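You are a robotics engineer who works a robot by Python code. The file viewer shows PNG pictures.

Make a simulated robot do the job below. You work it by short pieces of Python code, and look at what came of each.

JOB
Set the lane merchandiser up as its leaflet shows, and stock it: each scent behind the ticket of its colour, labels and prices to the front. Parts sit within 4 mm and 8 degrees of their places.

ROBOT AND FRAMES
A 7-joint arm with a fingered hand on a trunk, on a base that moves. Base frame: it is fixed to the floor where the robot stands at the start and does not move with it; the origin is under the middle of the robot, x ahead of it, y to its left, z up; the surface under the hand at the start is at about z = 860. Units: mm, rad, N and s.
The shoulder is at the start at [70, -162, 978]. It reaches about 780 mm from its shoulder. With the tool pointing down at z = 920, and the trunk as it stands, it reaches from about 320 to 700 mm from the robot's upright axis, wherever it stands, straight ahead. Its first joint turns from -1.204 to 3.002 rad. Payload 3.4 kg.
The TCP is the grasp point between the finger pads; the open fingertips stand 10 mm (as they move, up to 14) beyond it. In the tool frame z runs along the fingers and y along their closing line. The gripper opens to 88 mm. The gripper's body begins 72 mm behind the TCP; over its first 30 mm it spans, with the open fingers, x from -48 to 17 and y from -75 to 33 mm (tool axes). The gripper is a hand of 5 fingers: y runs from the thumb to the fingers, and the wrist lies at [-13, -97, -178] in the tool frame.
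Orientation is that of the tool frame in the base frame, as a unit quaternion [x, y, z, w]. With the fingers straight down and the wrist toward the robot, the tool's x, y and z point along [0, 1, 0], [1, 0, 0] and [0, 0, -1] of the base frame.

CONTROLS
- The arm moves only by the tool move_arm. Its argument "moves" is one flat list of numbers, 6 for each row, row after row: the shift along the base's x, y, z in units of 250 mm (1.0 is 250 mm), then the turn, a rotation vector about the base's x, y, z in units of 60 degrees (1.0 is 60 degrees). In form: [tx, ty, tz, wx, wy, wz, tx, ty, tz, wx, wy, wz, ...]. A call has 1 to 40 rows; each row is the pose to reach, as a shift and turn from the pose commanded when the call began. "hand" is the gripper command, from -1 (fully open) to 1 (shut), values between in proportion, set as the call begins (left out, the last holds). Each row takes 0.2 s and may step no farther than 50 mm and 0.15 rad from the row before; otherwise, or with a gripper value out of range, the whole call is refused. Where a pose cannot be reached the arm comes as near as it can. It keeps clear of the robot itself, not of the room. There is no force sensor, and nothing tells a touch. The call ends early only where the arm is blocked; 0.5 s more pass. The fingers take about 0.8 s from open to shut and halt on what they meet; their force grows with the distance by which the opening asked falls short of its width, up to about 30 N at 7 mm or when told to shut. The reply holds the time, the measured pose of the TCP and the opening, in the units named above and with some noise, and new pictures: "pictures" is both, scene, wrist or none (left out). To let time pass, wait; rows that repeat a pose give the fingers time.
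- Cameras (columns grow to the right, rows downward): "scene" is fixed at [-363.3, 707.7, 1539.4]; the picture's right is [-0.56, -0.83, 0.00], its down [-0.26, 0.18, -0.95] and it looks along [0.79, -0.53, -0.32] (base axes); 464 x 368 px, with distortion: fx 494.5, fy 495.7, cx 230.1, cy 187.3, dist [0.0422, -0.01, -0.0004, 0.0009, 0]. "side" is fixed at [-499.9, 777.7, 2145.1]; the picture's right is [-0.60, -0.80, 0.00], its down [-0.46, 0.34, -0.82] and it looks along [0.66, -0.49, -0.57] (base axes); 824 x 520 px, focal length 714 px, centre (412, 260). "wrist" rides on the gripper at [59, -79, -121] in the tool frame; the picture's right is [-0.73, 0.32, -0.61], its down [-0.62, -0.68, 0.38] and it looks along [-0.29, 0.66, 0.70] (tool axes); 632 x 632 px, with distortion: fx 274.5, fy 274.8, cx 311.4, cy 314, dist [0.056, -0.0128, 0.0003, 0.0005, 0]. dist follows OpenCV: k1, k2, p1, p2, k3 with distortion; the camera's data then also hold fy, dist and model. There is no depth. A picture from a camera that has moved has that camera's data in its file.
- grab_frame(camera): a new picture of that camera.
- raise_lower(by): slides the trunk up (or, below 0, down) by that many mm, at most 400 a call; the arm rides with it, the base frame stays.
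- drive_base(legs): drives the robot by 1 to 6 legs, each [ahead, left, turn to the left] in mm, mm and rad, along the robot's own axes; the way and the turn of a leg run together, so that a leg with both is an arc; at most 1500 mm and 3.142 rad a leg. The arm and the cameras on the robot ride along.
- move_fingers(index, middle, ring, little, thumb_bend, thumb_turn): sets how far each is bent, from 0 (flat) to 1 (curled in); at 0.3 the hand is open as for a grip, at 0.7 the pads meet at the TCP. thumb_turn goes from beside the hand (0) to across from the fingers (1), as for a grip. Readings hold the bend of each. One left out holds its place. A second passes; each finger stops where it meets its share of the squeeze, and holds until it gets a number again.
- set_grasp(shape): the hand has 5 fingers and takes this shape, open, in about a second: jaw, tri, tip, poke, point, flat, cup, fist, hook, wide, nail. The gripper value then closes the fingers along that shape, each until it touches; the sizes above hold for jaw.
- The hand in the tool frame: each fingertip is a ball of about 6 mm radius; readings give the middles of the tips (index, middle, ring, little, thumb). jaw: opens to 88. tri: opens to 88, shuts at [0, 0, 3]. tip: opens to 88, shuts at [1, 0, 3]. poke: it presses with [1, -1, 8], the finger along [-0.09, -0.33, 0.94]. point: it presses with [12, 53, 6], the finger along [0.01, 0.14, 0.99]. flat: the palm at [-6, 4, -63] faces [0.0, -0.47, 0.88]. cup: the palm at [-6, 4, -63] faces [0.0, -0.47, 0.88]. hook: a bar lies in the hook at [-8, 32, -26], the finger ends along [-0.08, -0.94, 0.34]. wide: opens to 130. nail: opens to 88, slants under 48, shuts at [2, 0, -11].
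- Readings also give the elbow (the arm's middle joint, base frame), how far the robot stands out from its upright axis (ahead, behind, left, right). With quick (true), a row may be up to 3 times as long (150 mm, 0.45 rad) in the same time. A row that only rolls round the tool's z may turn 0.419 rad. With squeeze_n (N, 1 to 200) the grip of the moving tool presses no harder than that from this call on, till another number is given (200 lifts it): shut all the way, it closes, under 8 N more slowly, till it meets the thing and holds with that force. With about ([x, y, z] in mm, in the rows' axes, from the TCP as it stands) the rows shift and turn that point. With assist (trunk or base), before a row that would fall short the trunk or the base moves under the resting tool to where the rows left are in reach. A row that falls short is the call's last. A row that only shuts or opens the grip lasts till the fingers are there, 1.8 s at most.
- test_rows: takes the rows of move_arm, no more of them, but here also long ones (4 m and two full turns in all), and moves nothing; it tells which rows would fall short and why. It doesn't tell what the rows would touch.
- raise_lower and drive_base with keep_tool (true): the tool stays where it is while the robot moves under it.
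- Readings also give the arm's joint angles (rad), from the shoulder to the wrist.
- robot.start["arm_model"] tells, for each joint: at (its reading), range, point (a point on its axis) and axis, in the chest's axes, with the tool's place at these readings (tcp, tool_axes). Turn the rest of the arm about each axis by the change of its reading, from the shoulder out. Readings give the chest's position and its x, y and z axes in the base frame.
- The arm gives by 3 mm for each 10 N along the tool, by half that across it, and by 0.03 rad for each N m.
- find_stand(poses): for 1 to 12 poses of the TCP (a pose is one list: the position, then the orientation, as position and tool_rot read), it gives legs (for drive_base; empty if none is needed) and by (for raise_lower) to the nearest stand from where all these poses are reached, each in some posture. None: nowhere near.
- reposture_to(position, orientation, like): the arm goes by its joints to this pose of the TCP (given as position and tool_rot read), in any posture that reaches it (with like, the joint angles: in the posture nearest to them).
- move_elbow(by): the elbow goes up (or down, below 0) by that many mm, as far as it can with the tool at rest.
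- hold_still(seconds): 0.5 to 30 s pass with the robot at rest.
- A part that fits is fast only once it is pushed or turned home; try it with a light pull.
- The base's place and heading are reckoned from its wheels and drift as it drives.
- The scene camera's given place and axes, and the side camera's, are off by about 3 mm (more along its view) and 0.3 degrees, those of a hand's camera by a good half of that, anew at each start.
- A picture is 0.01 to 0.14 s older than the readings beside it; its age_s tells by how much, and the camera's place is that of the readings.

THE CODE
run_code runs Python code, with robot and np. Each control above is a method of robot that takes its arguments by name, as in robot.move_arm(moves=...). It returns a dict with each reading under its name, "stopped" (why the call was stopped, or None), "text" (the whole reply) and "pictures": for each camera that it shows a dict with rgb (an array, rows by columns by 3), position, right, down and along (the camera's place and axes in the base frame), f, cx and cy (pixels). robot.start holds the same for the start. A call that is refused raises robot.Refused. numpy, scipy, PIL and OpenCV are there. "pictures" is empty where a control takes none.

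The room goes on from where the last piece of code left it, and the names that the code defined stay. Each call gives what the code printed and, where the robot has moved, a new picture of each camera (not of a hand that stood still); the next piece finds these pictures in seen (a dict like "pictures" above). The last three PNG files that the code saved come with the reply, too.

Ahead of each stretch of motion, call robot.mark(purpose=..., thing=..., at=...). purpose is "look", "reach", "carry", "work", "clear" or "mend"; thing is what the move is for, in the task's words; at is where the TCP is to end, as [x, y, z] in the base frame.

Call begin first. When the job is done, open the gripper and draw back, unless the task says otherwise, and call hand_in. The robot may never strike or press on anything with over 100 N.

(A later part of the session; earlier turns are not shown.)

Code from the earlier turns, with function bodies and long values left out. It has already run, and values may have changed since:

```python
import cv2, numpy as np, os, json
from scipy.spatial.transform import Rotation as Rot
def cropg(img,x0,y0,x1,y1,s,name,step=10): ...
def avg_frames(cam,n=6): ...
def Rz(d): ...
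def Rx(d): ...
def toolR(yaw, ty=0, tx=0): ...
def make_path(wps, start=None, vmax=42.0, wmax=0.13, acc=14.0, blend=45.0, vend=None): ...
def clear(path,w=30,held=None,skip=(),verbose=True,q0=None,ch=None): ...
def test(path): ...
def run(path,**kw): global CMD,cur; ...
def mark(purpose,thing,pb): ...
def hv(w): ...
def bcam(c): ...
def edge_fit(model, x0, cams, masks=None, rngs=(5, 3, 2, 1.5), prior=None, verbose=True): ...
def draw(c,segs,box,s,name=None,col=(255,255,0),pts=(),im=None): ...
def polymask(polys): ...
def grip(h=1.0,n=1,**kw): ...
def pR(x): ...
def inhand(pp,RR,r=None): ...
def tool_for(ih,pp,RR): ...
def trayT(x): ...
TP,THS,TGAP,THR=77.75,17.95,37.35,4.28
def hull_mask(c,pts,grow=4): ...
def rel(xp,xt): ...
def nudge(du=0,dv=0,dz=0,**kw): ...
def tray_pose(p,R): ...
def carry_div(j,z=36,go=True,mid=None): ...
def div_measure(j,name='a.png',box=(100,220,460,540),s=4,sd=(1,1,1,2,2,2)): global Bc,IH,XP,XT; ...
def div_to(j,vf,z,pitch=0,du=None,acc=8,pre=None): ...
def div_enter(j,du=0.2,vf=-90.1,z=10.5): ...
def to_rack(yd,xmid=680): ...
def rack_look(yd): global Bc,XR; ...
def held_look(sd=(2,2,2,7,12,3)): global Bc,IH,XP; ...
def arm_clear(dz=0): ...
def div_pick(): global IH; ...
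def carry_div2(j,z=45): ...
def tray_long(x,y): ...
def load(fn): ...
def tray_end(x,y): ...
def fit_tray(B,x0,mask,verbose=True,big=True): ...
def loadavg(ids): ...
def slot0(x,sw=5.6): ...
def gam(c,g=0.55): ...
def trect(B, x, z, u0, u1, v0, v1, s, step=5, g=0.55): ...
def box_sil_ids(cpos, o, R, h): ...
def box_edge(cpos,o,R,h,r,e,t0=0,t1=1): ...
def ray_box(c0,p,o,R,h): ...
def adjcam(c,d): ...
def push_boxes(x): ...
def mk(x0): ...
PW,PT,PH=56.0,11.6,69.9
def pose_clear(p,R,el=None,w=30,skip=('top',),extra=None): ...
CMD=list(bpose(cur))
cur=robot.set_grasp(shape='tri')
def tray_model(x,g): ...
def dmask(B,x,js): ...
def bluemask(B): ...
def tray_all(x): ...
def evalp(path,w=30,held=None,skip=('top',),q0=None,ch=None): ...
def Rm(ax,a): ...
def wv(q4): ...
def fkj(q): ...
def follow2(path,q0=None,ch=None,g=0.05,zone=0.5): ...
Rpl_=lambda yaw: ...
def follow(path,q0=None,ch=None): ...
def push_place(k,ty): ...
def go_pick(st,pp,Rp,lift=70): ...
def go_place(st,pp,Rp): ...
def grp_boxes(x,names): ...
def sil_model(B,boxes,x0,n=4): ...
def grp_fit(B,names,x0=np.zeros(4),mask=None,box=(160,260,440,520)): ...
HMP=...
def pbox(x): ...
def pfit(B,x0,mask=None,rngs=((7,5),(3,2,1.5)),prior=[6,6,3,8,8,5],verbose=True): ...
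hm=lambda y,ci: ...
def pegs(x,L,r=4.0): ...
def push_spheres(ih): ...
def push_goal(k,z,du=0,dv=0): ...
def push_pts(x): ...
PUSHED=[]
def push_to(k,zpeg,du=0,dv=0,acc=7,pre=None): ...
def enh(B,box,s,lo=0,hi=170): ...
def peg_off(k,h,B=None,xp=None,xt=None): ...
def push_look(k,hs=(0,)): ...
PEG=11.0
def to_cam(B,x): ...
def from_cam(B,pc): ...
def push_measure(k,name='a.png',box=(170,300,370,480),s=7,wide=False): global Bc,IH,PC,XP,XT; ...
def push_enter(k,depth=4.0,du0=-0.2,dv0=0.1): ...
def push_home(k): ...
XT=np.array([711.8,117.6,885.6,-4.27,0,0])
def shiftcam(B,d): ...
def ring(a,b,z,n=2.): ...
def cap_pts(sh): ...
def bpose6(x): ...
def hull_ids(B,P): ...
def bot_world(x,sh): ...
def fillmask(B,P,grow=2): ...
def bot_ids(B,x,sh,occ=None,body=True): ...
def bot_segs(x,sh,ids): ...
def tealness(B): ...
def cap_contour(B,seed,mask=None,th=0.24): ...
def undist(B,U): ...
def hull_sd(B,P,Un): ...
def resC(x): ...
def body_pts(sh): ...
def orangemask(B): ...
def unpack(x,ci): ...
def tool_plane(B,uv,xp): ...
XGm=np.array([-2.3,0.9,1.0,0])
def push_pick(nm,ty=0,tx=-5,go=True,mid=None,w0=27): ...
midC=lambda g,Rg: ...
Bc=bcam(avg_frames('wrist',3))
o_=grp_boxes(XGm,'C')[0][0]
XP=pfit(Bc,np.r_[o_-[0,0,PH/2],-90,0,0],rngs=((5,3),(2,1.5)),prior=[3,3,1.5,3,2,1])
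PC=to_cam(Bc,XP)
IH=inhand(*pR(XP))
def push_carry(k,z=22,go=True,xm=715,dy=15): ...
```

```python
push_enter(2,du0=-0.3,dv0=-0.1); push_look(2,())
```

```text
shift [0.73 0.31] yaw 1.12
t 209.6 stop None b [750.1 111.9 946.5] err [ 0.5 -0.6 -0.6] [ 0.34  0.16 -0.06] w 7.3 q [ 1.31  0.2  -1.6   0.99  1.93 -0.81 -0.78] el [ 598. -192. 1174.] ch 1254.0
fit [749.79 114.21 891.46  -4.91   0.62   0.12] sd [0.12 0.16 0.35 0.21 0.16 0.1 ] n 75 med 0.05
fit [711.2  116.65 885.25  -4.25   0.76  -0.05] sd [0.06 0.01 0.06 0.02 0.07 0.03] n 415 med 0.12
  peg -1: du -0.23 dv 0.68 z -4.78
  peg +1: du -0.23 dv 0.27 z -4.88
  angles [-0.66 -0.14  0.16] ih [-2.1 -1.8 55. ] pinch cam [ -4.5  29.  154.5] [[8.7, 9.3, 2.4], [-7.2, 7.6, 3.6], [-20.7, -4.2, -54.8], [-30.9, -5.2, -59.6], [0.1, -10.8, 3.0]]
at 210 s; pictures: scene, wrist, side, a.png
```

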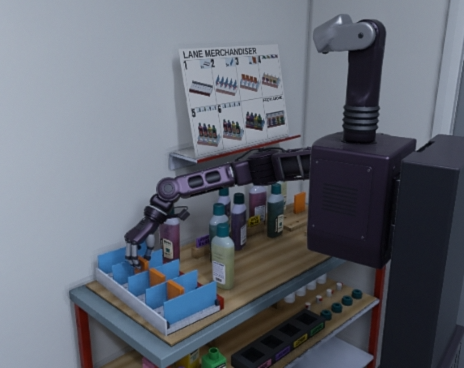

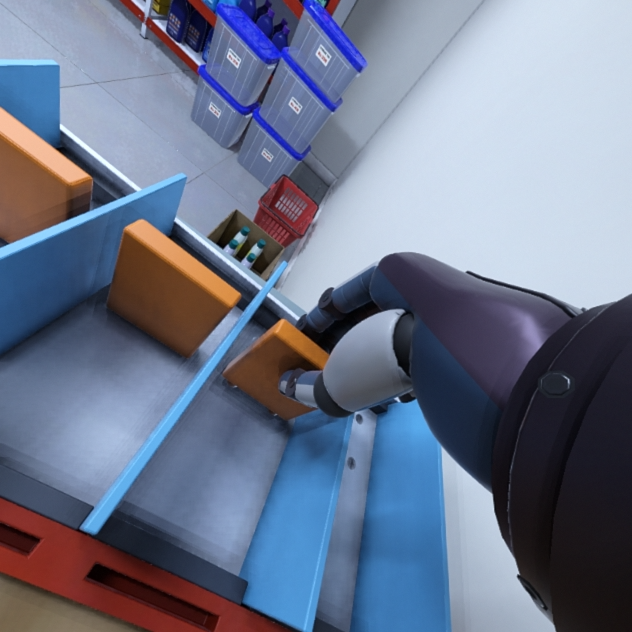

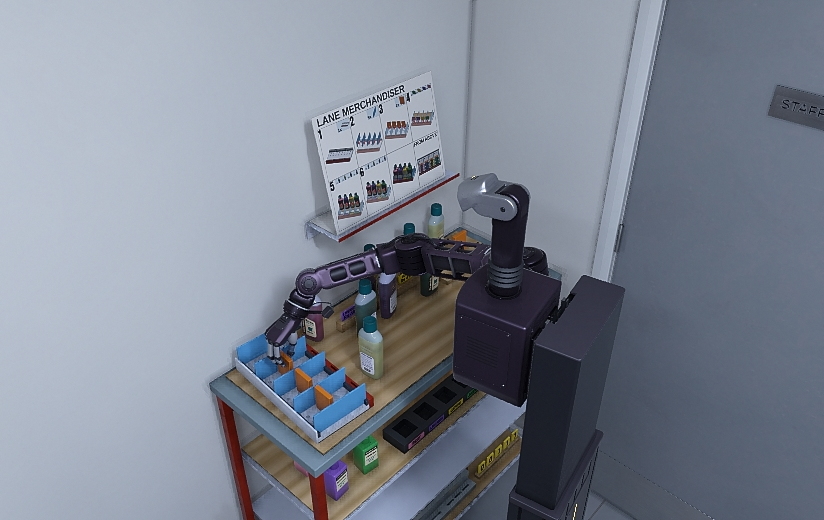

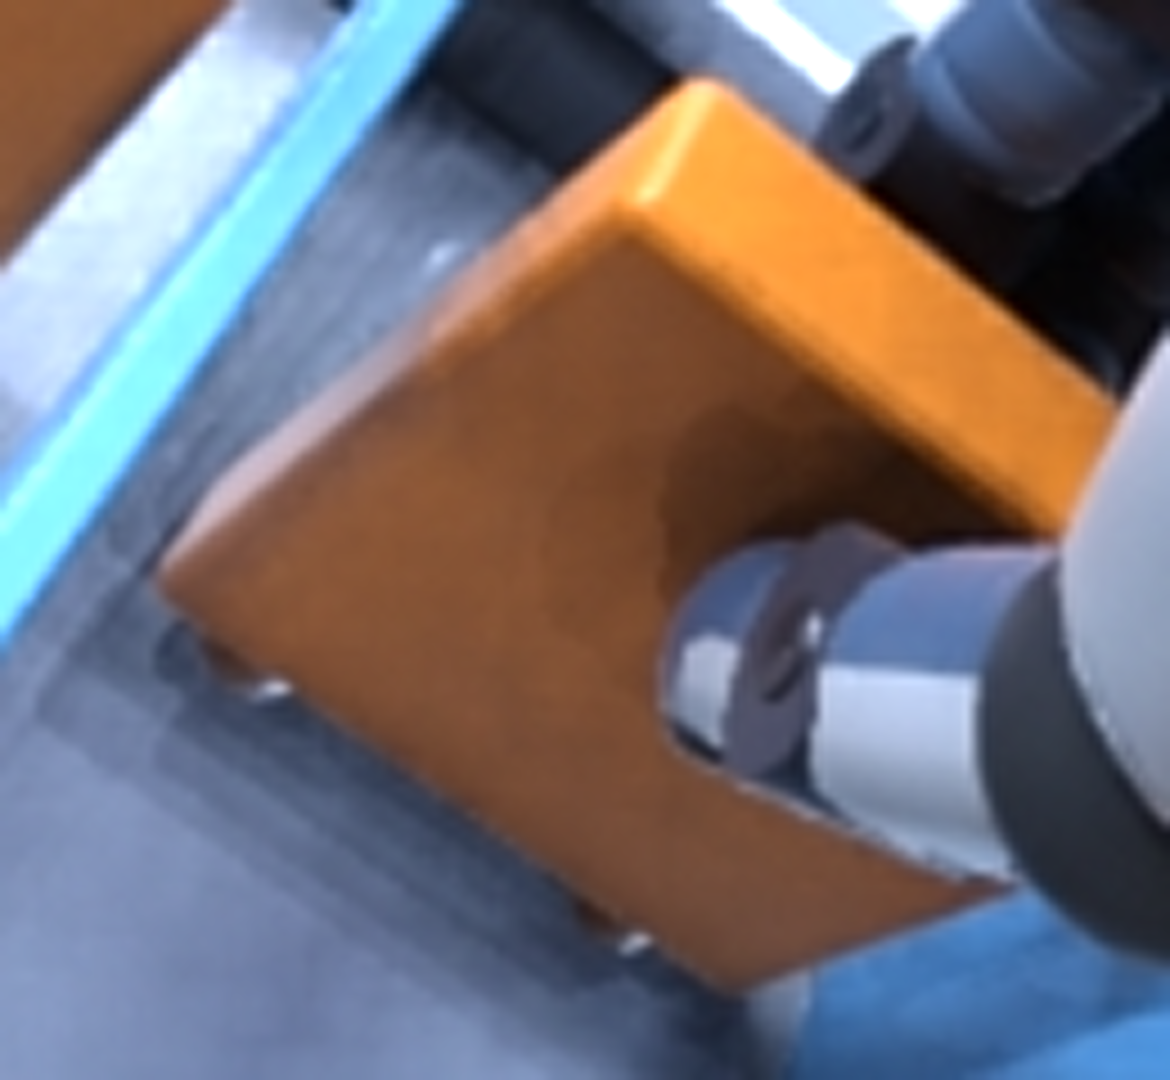

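```python
def push_home(k):
    p_,R_=rel(XP,XT); top=p_+R_@[0,0,55]; z=p_[2]
    mark('work','pusher',CMD[0]-[0,0,z+1]); nudge(du=float(np.clip((k-1.5)*TP-0.3-top[0],-1.5,1.5))*0.7,dv=float(np.clip(0.0-top[1],-2,2))*0.7,dz=-(z+0.7+2.6),acc=3); push_look(k,())
    z=rel(XP,XT)[0][2]
    if z<1.0:
        mark('clear','pusher',CMD[0]+[0,0,60]); grip(hv(27)); PUSHED.append(np.r_[(k-1.5)*TP,0,0,0,0,0]); return True
if push_home(2):
    midD=lambda g,Rg:[([725,-575,1075],Rg,50),([g[0]-8,g[1]+2,1005],Rg,25)]
    push_pick('D',-20,-3,go=False,mid=midD)
```

```text
t 210.7 stop None b [750.3 112.4 938.4] err [0.9 0.2 0.7] [0.33 0.04 0.05] w 7.9 q [ 1.3   0.19 -1.59  0.96  1.93 -0.81 -0.81] el [ 598. -191. 1169.] ch 1254.1
fit [750.96 115.35 885.06  -5.51   1.63  -0.07] sd [0.12 0.18 0.38 0.2  0.18 0.1 ] n 73 med 0.05
fit [711.86 117.61 885.87  -4.23   0.77  -0.23] sd [0.05 0.01 0.06 0.02 0.07 0.03] n 404 med 0.12
  peg -1: du 0.26 dv 1.19 z -11.93
  peg +1: du 0.26 dv 0.39 z -12.02
  angles [-1.28  0.86  0.15] ih [-2.8 -1.  53.3] pinch cam [ -4.2  28.6 153.4] [[8.7, 9.3, 2.4], [-6.7, 7.8, 2.4], [-20.7, -4.2, -54.8], [-30.9, -5.2, -59.6], [1.2, -11.3, 3.4]]
t 212.2 stop None b [751.3 112.8 935.3] err [ 1.8  0.6 -2.4] [0.24 0.28 0.06] w 26.9 q [ 1.29  0.19 -1.59  0.96  1.93 -0.81 -0.81] el [ 593. -191. 1169.] ch 1254.0
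  tips [[7.2, 18.8, 2.3], [-7.5, 20.2, 4.4], [-21.0, -4.3, -47.1], [-29.9, -7.1, -52.2], [0.1, -20.5, 3.4]] [0.58, 0.57, 0.96, 0.97, 0.58, 1.0]
{'cl': 13, 'k': 'yel2', 'm': np.float64(0.33), 'dq': np.float64(0.27), 'q2': np.float64(1.69), 'n': 28, 'qe': array([ 1.45,  1.25, -2.11,  0.88,  1.76, -0.3 , -0.22])}
rows 28 clear: hand-yel2 13@25, hand-ledge 26@21, hand-green2 37@17, hand-brkR 38@22, arm-ledge 43@2, hand-green1 46@10
  min margin 0.33, max dq 0.27 q end [ 1.45  1.25 -2.11  0.88  1.76 -0.3  -0.22] elbow [ 467. -471. 1224.]
at 212 s; pictures: scene, wrist, side, a.png
```

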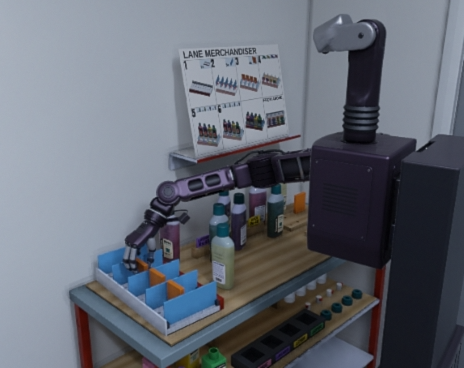

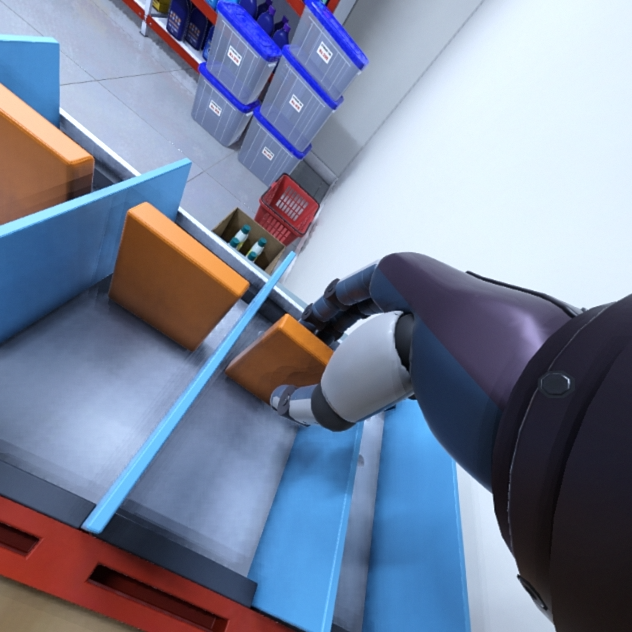

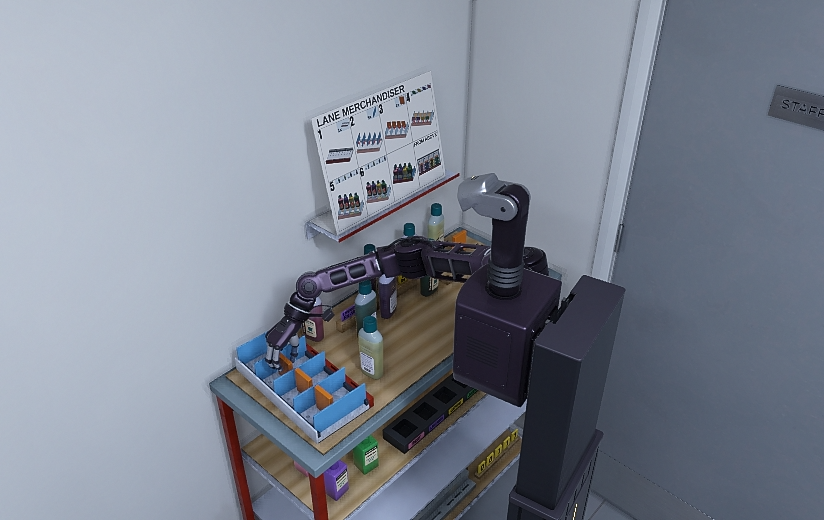

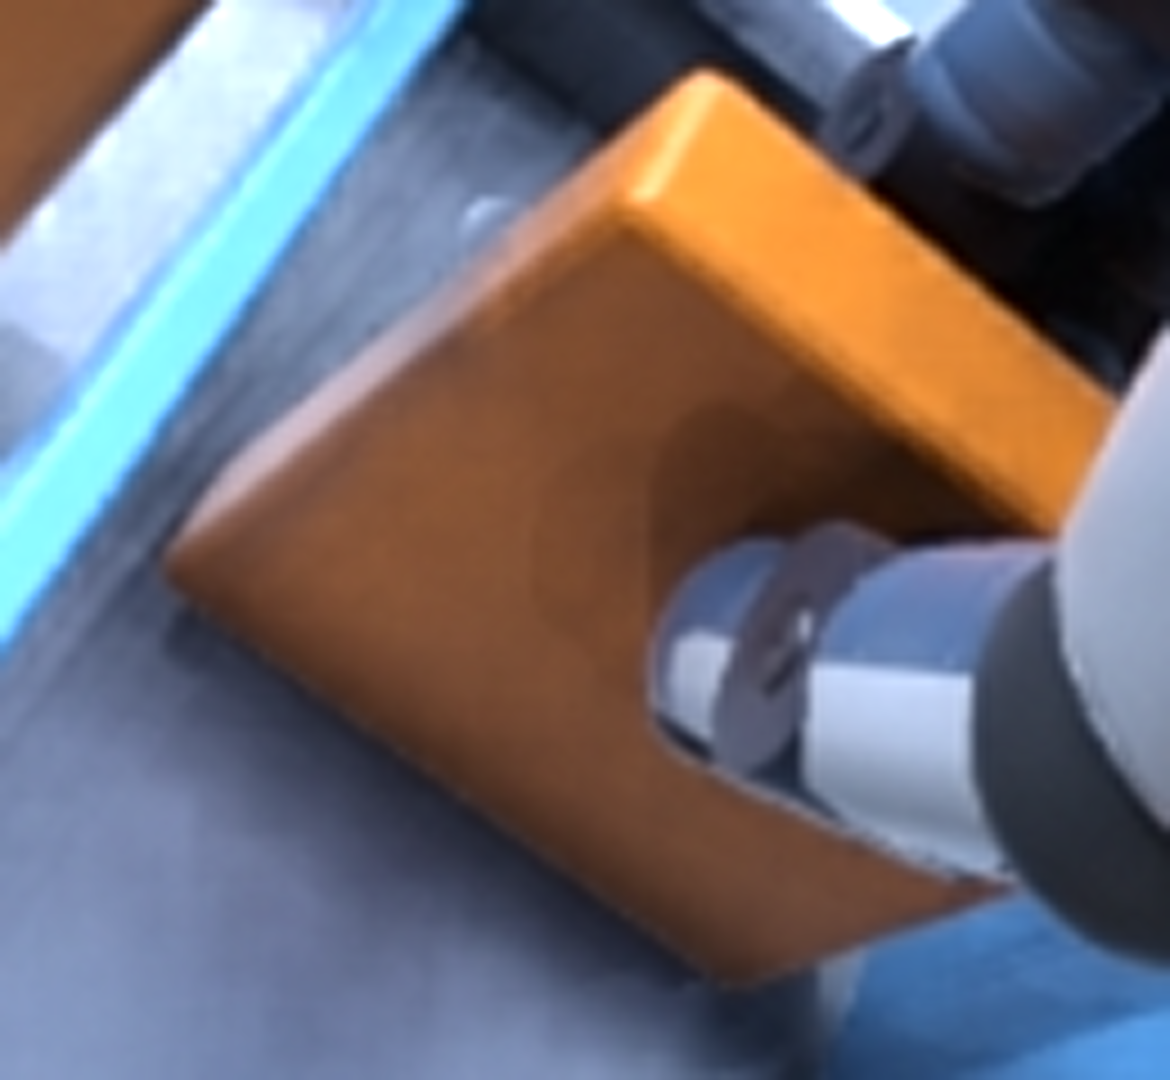

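```python
XT=np.array([711.8,117.4,885.5,-4.27,0,0])
qD=np.array([1.45,1.25,-2.11,0.88,1.76,-0.3,-0.22]); o_=grp_boxes(XGm,'D')[0][0]; g=np.array([o_[0]+0.8,o_[1]-0.3,o_[2]+PH/2-14.0]); Rg=toolR(0,-20,-3)
ihD=(Rg.T@(o_-[0,0,PH/2]-g),Rg.T@Rz(-90)); pS,RS=tool_for(ihD,*tray_pose(*push_goal(3,0))); Rp=lambda yw: tool_for(ihD,[0,0,0],Rz(yw-90))[1]
pth=make_path([([g[0]-3,g[1],985],Rg,22),([705,g[1]+40,1095],Rp(2),60),([688,-330,1152],Rp(25),110),([720,25,1148],Rp(72),90),([pS[0]-4,pS[1],1060],RS,45),(pS+[0,0,60],RS,20),(pS,RS)],start=(g,Rg),acc=12)
print(evalp(pth,12,push_spheres(ihD),q0=qD)); clear(pth,12,push_spheres(ihD),skip=('top',),q0=qD)
if push_pick('D',-20,-3,mid=midD):
    Bc=bcam(avg_frames('wrist',2)); cropg(Bc['rgb'],180,270,420,510,4,'a.png')
```

```text
{'cl': 15, 'k': 'yel2', 'm': np.float64(0.21), 'dq': np.float64(0.27), 'q2': np.float64(1.74), 'n': 29, 'qe': array([ 1.33,  0.15, -1.68,  0.86,  1.73, -0.57, -0.87])}
rows 29 clear: hand-yel2 15@0, hand-ledge 29@4, held-green2 29@9, held-green1 35@16, held-yel2 40@0, hand-pink1 41@28
  min margin 0.21, max dq 0.27 q end [ 1.33  0.15 -1.68  0.86  1.73 -0.57 -0.87] elbow [ 598. -175. 1177.]
{'cl': 13, 'k': 'yel2', 'm': np.float64(0.33), 'dq': np.float64(0.27), 'q2': np.float64(1.69), 'n': 28, 'qe': array([ 1.45,  1.25, -2.11,  0.88,  1.76, -0.3 , -0.22])}
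rows 28 clear: hand-yel2 13@25, hand-ledge 26@21, hand-green2 37@17, hand-brkR 38@22, arm-ledge 43@2, hand-green1 46@10
  min margin 0.33, max dq 0.27 q end [ 1.45  1.25 -2.11  0.88  1.76 -0.3  -0.22] elbow [ 467. -471. 1224.]
  test: every row is in reach
t 218.8 stop None b [ 788.9 -609.   937.4] err [ 0.4 -0.3 -1.2] [-0.2  -0.02  0.25] w 26.9 q [ 1.47  1.25 -2.12  0.91  1.69 -0.3  -0.15] el [ 463. -471. 1225.] ch 1252.8
at 219 s; pictures: scene, wrist, side, a.png
```

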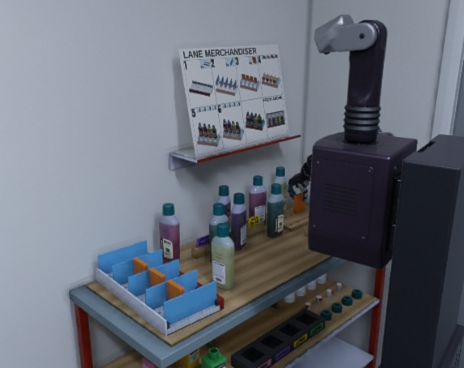

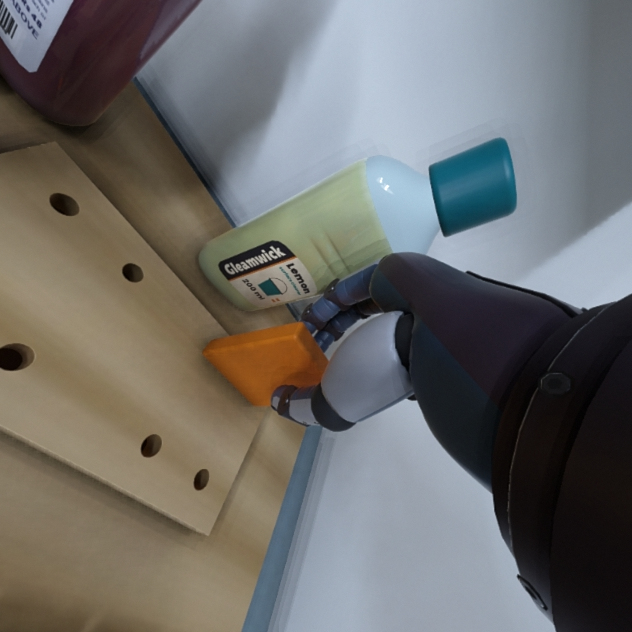

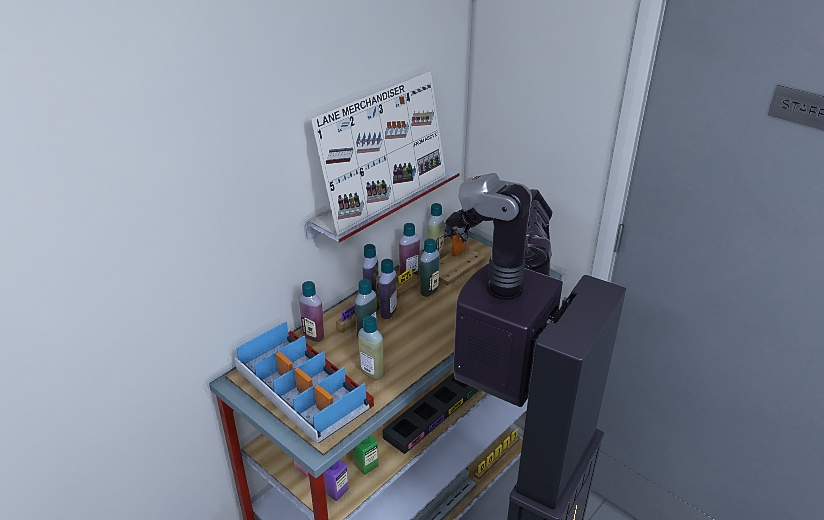

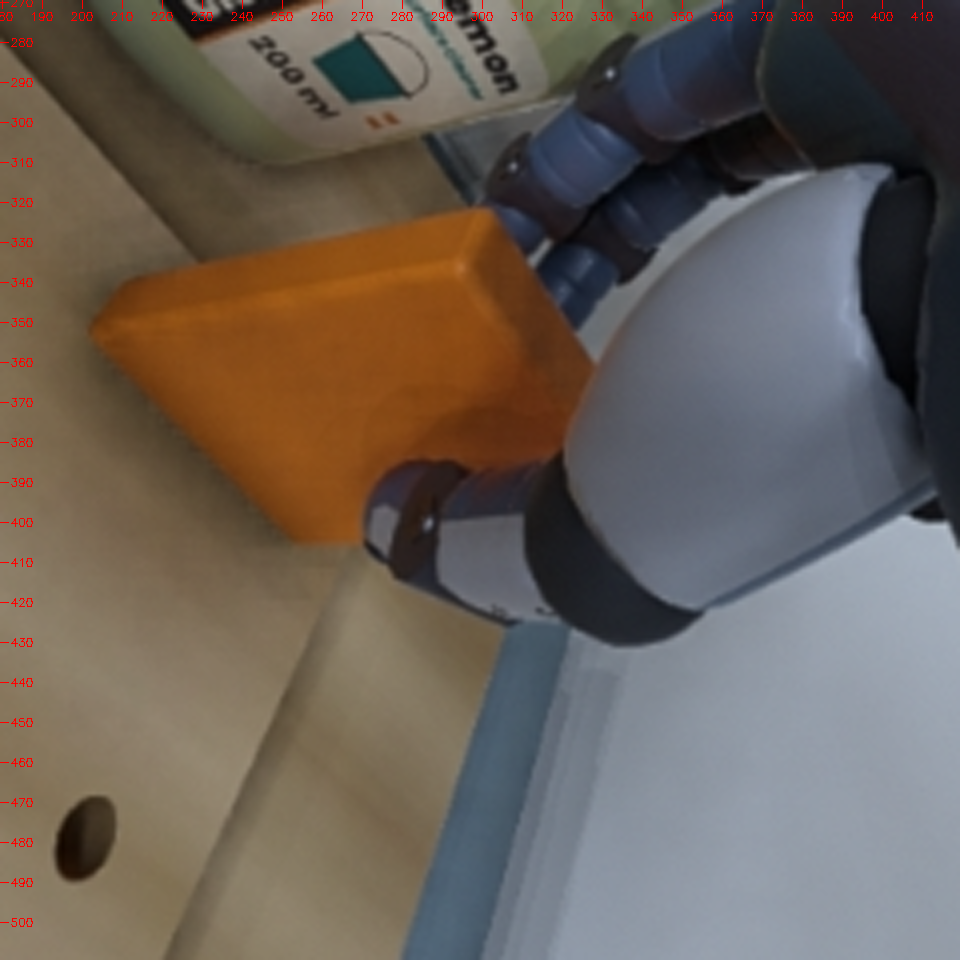

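```python
BD4=Bc
grip(1.0,squeeze_n=8)
Bc=bcam(avg_frames('wrist',3)); o_=grp_boxes(XGm,'D')[0][0]
XP=pfit(Bc,np.r_[o_-[0,0,PH/2],-90,0,0],rngs=((5,3),(2,1.5)),prior=[3,3,1.5,3,2,1]); PC=to_cam(Bc,XP); IH=inhand(*pR(XP)); print(IH[0],PC[0]+PC[1]@[0,0,55])
if push_carry(3,z=30,xm=720,dy=25): push_measure(3,wide=True,box=(160,290,360,470))
```

```text
t 220.1 stop None b [ 789.5 -608.7  937.4] err [ 1.   0.  -1.2] [-0.2  -0.02  0.25] w 7.5 q [ 1.47  1.25 -2.12  0.91  1.69 -0.3  -0.15] el [ 465. -471. 1225.] ch 1252.8
  tips [[7.4, 8.4, 4.0], [-6.2, 8.1, 4.1], [-21.0, -4.3, -47.1], [-29.9, -7.1, -52.2], [0.0, -13.1, 2.9]] [0.67, 0.68, 0.95, 0.96, 0.65, 1.0]
fit [ 787.58 -607.91  882.55  -89.91   -0.83    0.09] sd [0.17 0.2  0.31 0.14 0.21 0.17] n 84 med 0.05
[19.67 -4.6  51.03] [ -5.51  30.37 153.64]
{'cl': 15, 'k': 'yel2', 'm': np.float64(0.22), 'dq': np.float64(0.28), 'q2': np.float64(1.75), 'n': 31, 'qe': array([ 1.39,  0.18, -1.68,  0.94,  1.71, -0.59, -0.8 ])}
rows 31 clear: hand-yel2 15@0, held-green2 29@11, hand-ledge 30@6, held-green1 36@18, held-yel2 40@0, arm-ledge 41@27
  min margin 0.22, max dq 0.28 q end [ 1.39  0.18 -1.68  0.94  1.71 -0.59 -0.8 ] elbow [ 602. -187. 1193.]
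  test: every row is in reach
t 227.6 stop None b [829.7 109.7 969.4] err [ 1.   1.4 -1. ] [0.03 0.09 0.09] w 7.4 q [ 1.37  0.18 -1.64  0.94  1.68 -0.61 -0.8 ] el [ 602. -184. 1189.] ch 1251.8
fit [829.01 111.3  917.16  -6.5    2.04   2.04] sd [0.94 0.88 1.48 0.53 0.96 0.78] n 78 med 0.09
fit [712.75 117.77 885.56  -4.25   0.18   0.  ] sd [0.13 0.06 0.1  0.03 0.12 0.04] n 434 med 0.1
  peg -1: du -0.56 dv 3.32 z 21.25
  peg +1: du -0.60 dv 1.95 z 19.97
  angles [-2.25  1.86  2.03] ih [18.8 -1.8 48.7] pinch cam [ -3.3  29.7 152.3] [[7.1, 8.2, 3.1], [-8.6, 7.5, 3.1], [-20.7, -4.3, -54.4], [-30.8, -3.7, -60.2], [0.5, -12.2, 2.0]]
at 228 s; pictures: scene, wrist, side, a.png
```

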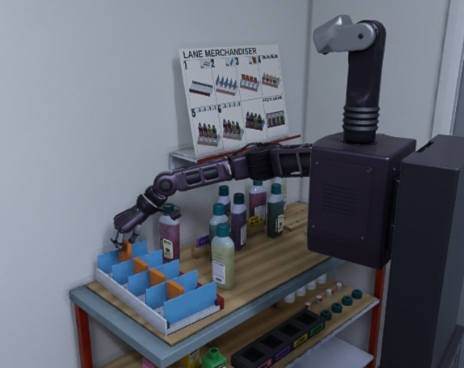

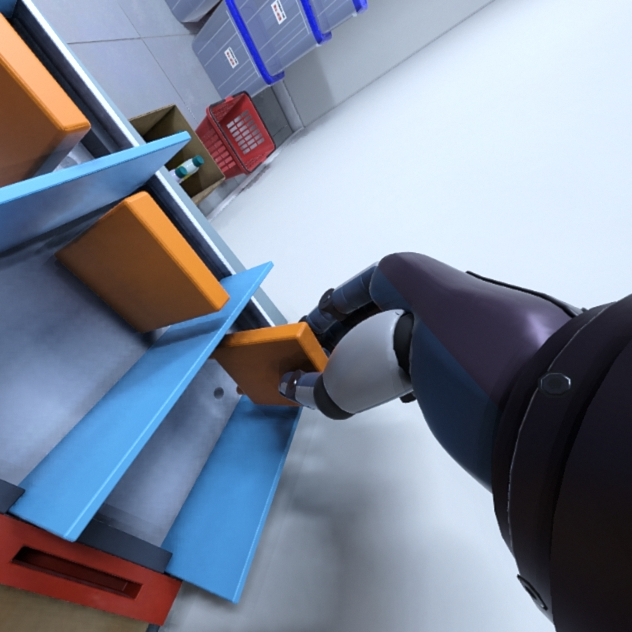

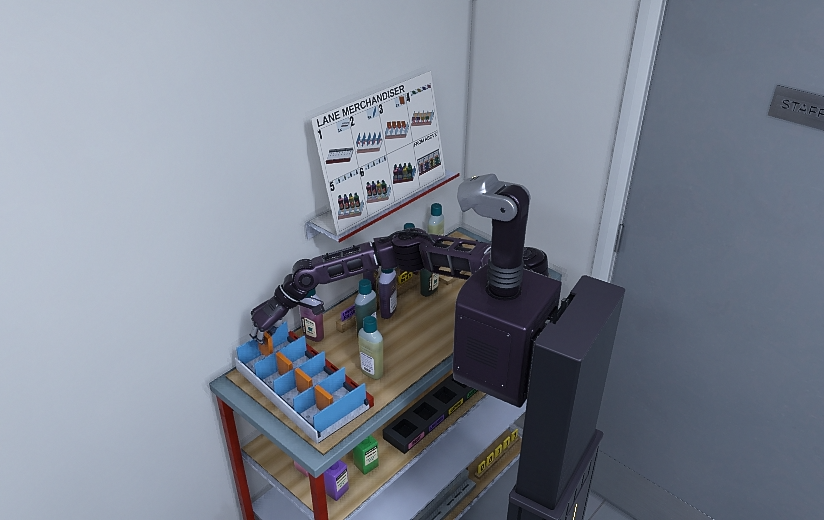

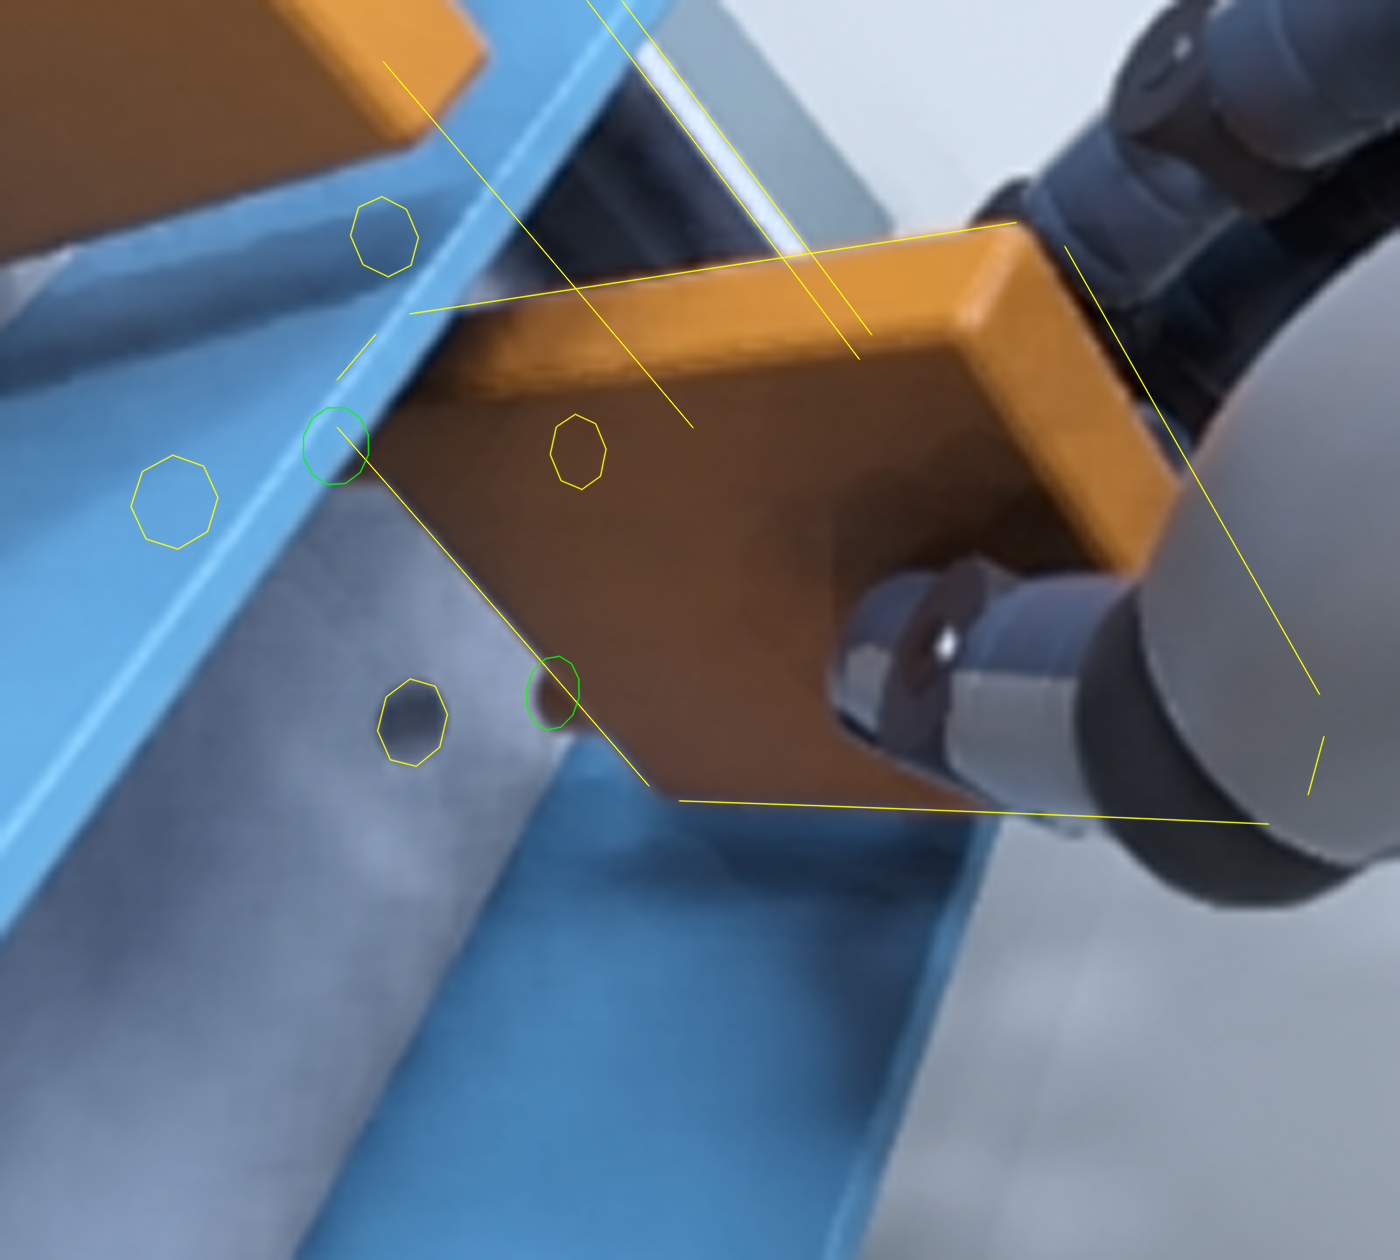

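```python
HMP_old=HMP
HMP2=polymask([[(277,388),(280,372),(298,366),(320,368),(325,356),(336,338),(352,322),(385,305),(378,254),(410,248),(470,266),(575,305),(632,292),(632,632),(535,632),(500,560),(486,490),(445,455),(412,402),(358,420),(335,424),(312,414),(284,402)]])
def near_div_mask(B,j):
    f,o,R=trayT(XT); return hull_mask(B,[f((j-2)*TP+a,v,z) for a in(-4,4.5) for v in np.linspace(-91,60,8) for z in(0,61.5)],2)
ODIR=np.array([0.75,-0.1,-0.65])
def pfit(B,x0,mask=None,rngs=((7,5),(3,2,1.5)),prior=[6,6,3,8,8,5],verbose=True):
    mask=HMP if mask is None else mask; x=np.array(x0,float)
    for i,rg in enumerate(rngs):
        m=sil_model(B,pbox,x,1); x=edge_fit(lambda x,ci:[s+(ODIR,) for s in m(x)],x,[B],[mask],rngs=rg,prior=prior,verbose=verbose and i==len(rngs)-1)
    return x
def push_measure(k,name='a.png',box=(160,290,360,470),s=7,wide=False,prior=[6,6,3,8,8,5]):
    global XT,XP,IH,Bc,PC
    Bc=bcam(avg_frames('wrist',5)); XP=from_cam(Bc,PC)
    m=HMP|hull_mask(Bc,push_pts(XP),3)|bluemask(Bc)
    for xq in PUSHED: m|=hull_mask(Bc,[trayT(XT)[0](*q) for q in push_pts(xq)],4)
    XT=fit_tray(Bc,XT,m)
    XP=pfit(Bc,XP,HMP2|near_div_mask(Bc,k),rngs=((5,3),(2,1.5)) if wide else ((2.5,2),(1.5,1.5)),prior=prior); IH=inhand(*pR(XP)); PC=to_cam(Bc,XP); p,R=rel(XP,XT)
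    for sg in(-1,1):
        t=p+R@[sg*THS,0,-PEG]; print('  peg %+d: du %.2f dv %.2f z %.2f'%(sg,t[0]-(k-1.5)*TP-sg*THS,t[1],t[2]))
    print('  angles',Rot.from_matrix(R).as_euler('ZXY',degrees=True).round(2),'ih',IH[0].round(1),'pinch cam',(PC[0]+PC[1]@[0,0,55]).round(1),cur['fingertips'])
    im=draw(gam(Bc,.8),sil_model(Bc,pbox,XP,1)(XP)+tray_all(XT),box,s); draw(Bc,pegs(XP,PEG,3.5),box,s,name,col=(0,255,0),im=im)
push_measure(3,wide=True)
```

```text
fit [712.78 117.75 885.54  -4.25   0.23   0.01] sd [0.13 0.06 0.1  0.03 0.12 0.04] n 428 med 0.09
fit [830.33 112.41 915.28  -7.35   3.     1.19] sd [0.31 0.21 0.38 0.2  0.2  0.15] n 76 med 0.07
  peg -1: du 0.82 dv 4.99 z 19.12
  peg +1: du 0.76 dv 3.08 z 18.39
  angles [-3.1   2.77  1.17] ih [18.3 -0.8 51. ] pinch cam [ -4.7  30.1 153.6] [[7.1, 8.2, 3.1], [-8.6, 7.5, 3.1], [-20.7, -4.3, -54.4], [-30.8, -3.7, -60.2], [0.5, -12.2, 2.0]]
at 228 s; pictures: a.png
```

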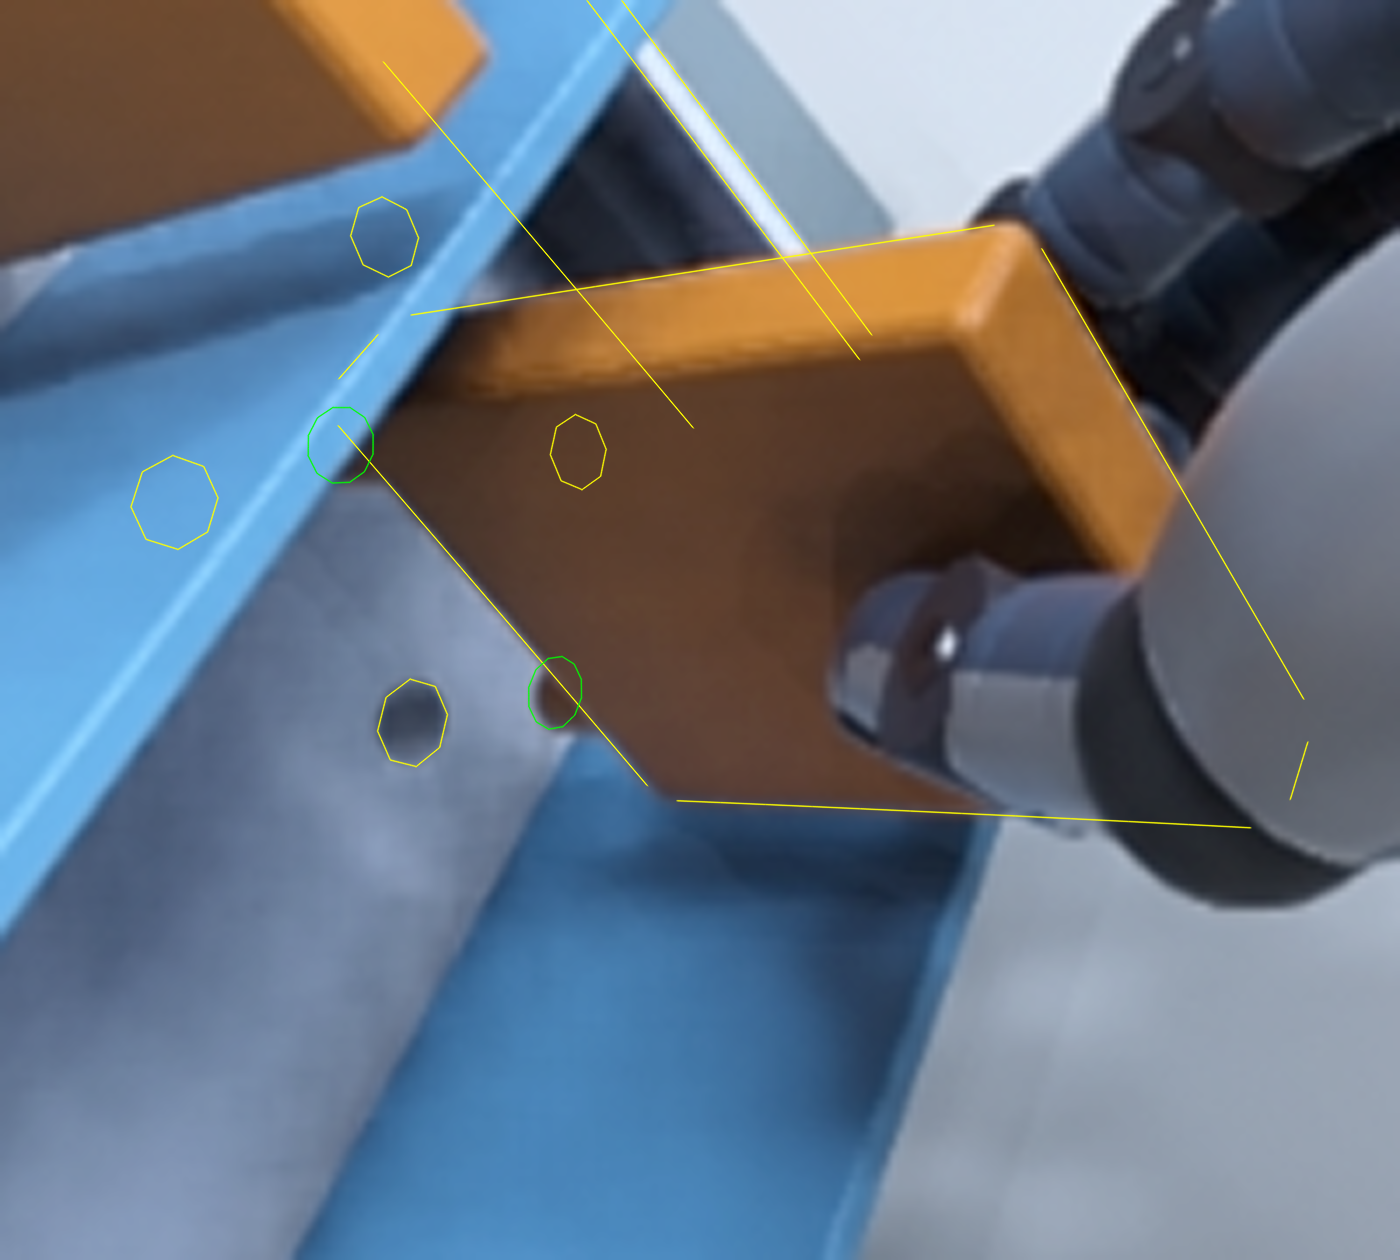

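```python
push_to(3,2.0,du=0.0,dv=0.7,pre=3,acc=6); push_measure(3,prior=[.3,.3,.3,.5,.5,.3],box=(180,300,340,440),s=9)
```

```text
t 229.1 stop None b [827.9 107.8 952.2] err [ 1.1 -0.7 -1.5] [0.13 0.14 0.09] w 5.9 q [ 1.34  0.15 -1.63  0.88  1.69 -0.64 -0.91] el [ 598. -177. 1182.] ch 1251.8
fit [713.54 117.39 885.28  -4.31   0.51  -0.19] sd [0.12 0.06 0.08 0.03 0.08 0.03] n 367 med 0.12
fit [829.26 109.81 898.68  -2.64   1.68  -0.15] sd [0.13 0.09 0.13 0.15 0.13 0.11] n 60 med 0.08
  peg -1: du -0.63 dv 0.96 z 2.04
  peg +1: du -0.64 dv 2.01 z 2.01
  angles [1.67 1.18 0.05] ih [18.1  1.3 50.4] pinch cam [ -5.   30.3 153.2] [[7.1, 8.2, 3.1], [-6.9, 7.7, 3.5], [-20.7, -4.3, -54.4], [-30.8, -3.7, -60.2], [-0.1, -11.6, 3.3]]
at 229 s; pictures: scene, wrist, side, a.png
```

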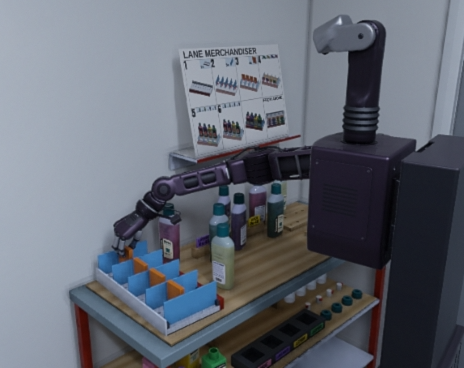

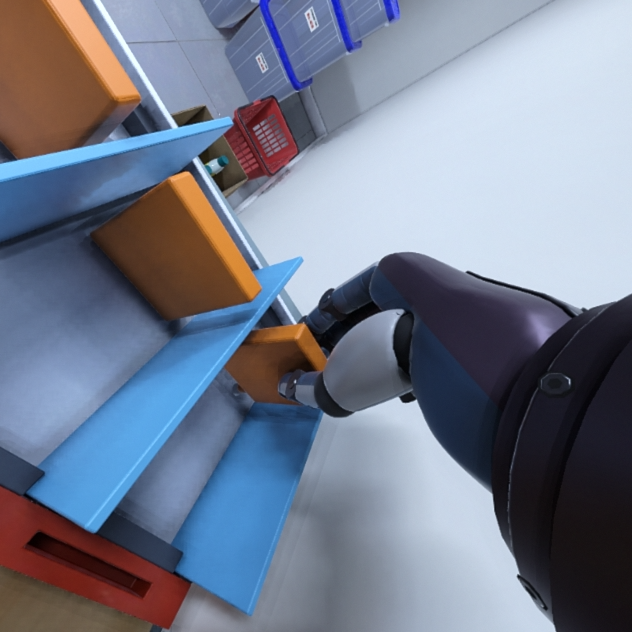

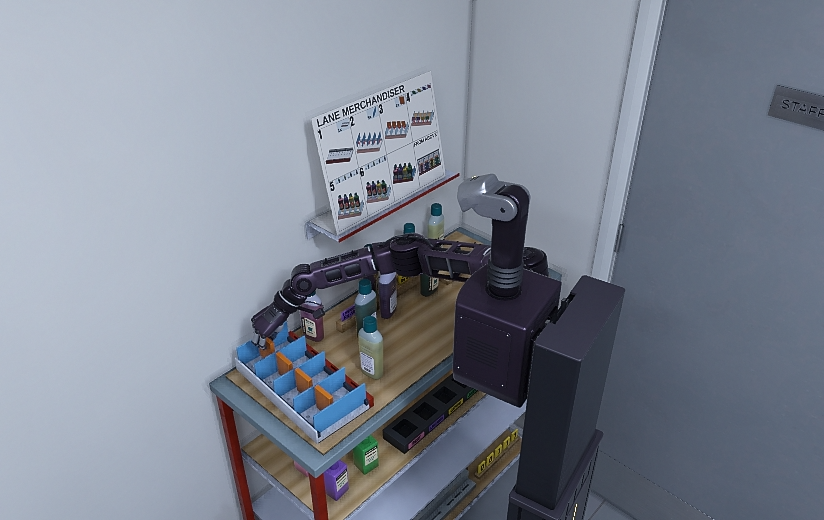

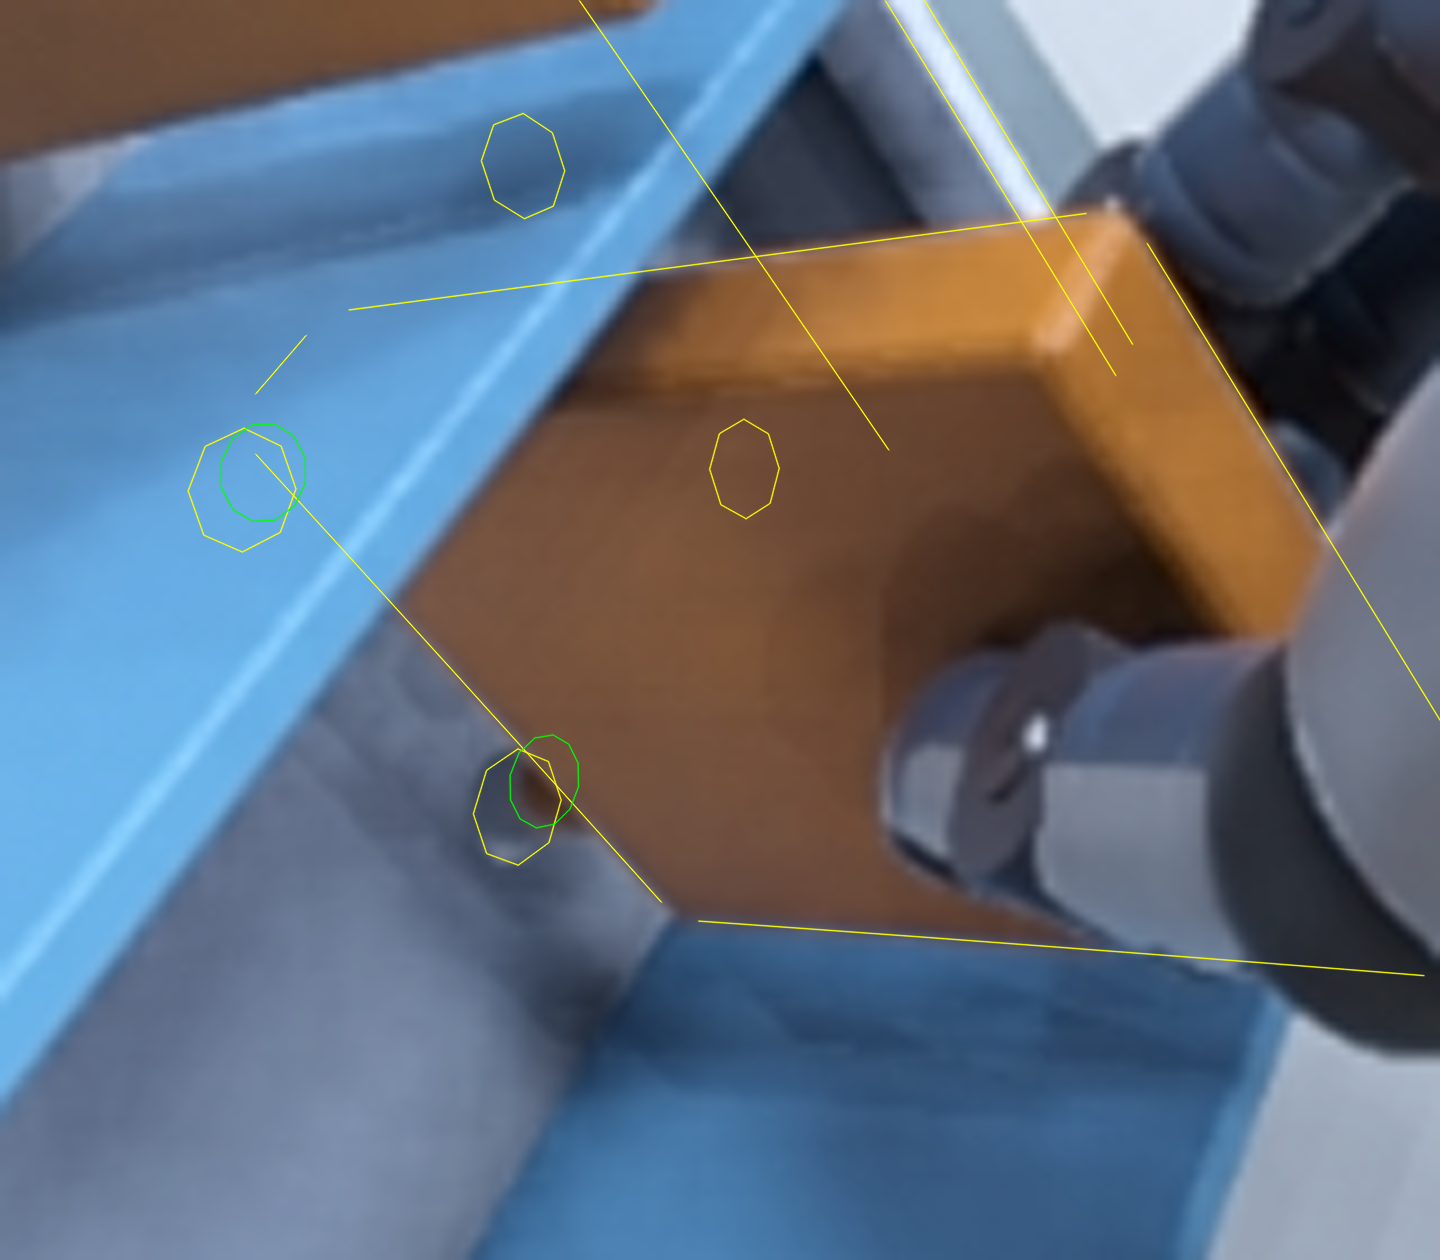

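```python
push_enter(3,du0=-0.2,dv0=0.3); push_measure(3,prior=[.5,.5,.5,.7,.7,.5],box=(180,300,340,440),s=9)
```

```text
shift [ 0.44 -1.18] yaw -1.67
t 230.3 stop None b [827.5 108.6 946.5] err [ 0.3  1.3 -1.2] [-0.04 -0.04  0.34] w 5.9 q [ 1.34  0.15 -1.65  0.88  1.66 -0.62 -0.86] el [ 595. -175. 1180.] ch 1251.8
fit [712.2  118.69 884.62  -4.29   0.61  -0.07] sd [0.12 0.06 0.07 0.03 0.09 0.03] n 335 med 0.12
fit [828.37 110.54 891.69  -3.91   1.52  -0.27] sd [0.21 0.15 0.2  0.22 0.18 0.14] n 53 med 0.09
  peg -1: du -0.13 dv 0.70 z -4.14
  peg +1: du -0.13 dv 0.94 z -4.02
  angles [ 0.38  0.91 -0.19] ih [19.2  1.4 51.4] pinch cam [ -5.   30.2 153.2] [[7.1, 8.2, 3.1], [-6.9, 7.7, 3.5], [-20.7, -4.3, -54.4], [-30.8, -3.7, -60.2], [-0.1, -11.6, 3.3]]
at 230 s; pictures: scene, wrist, side, a.png
```

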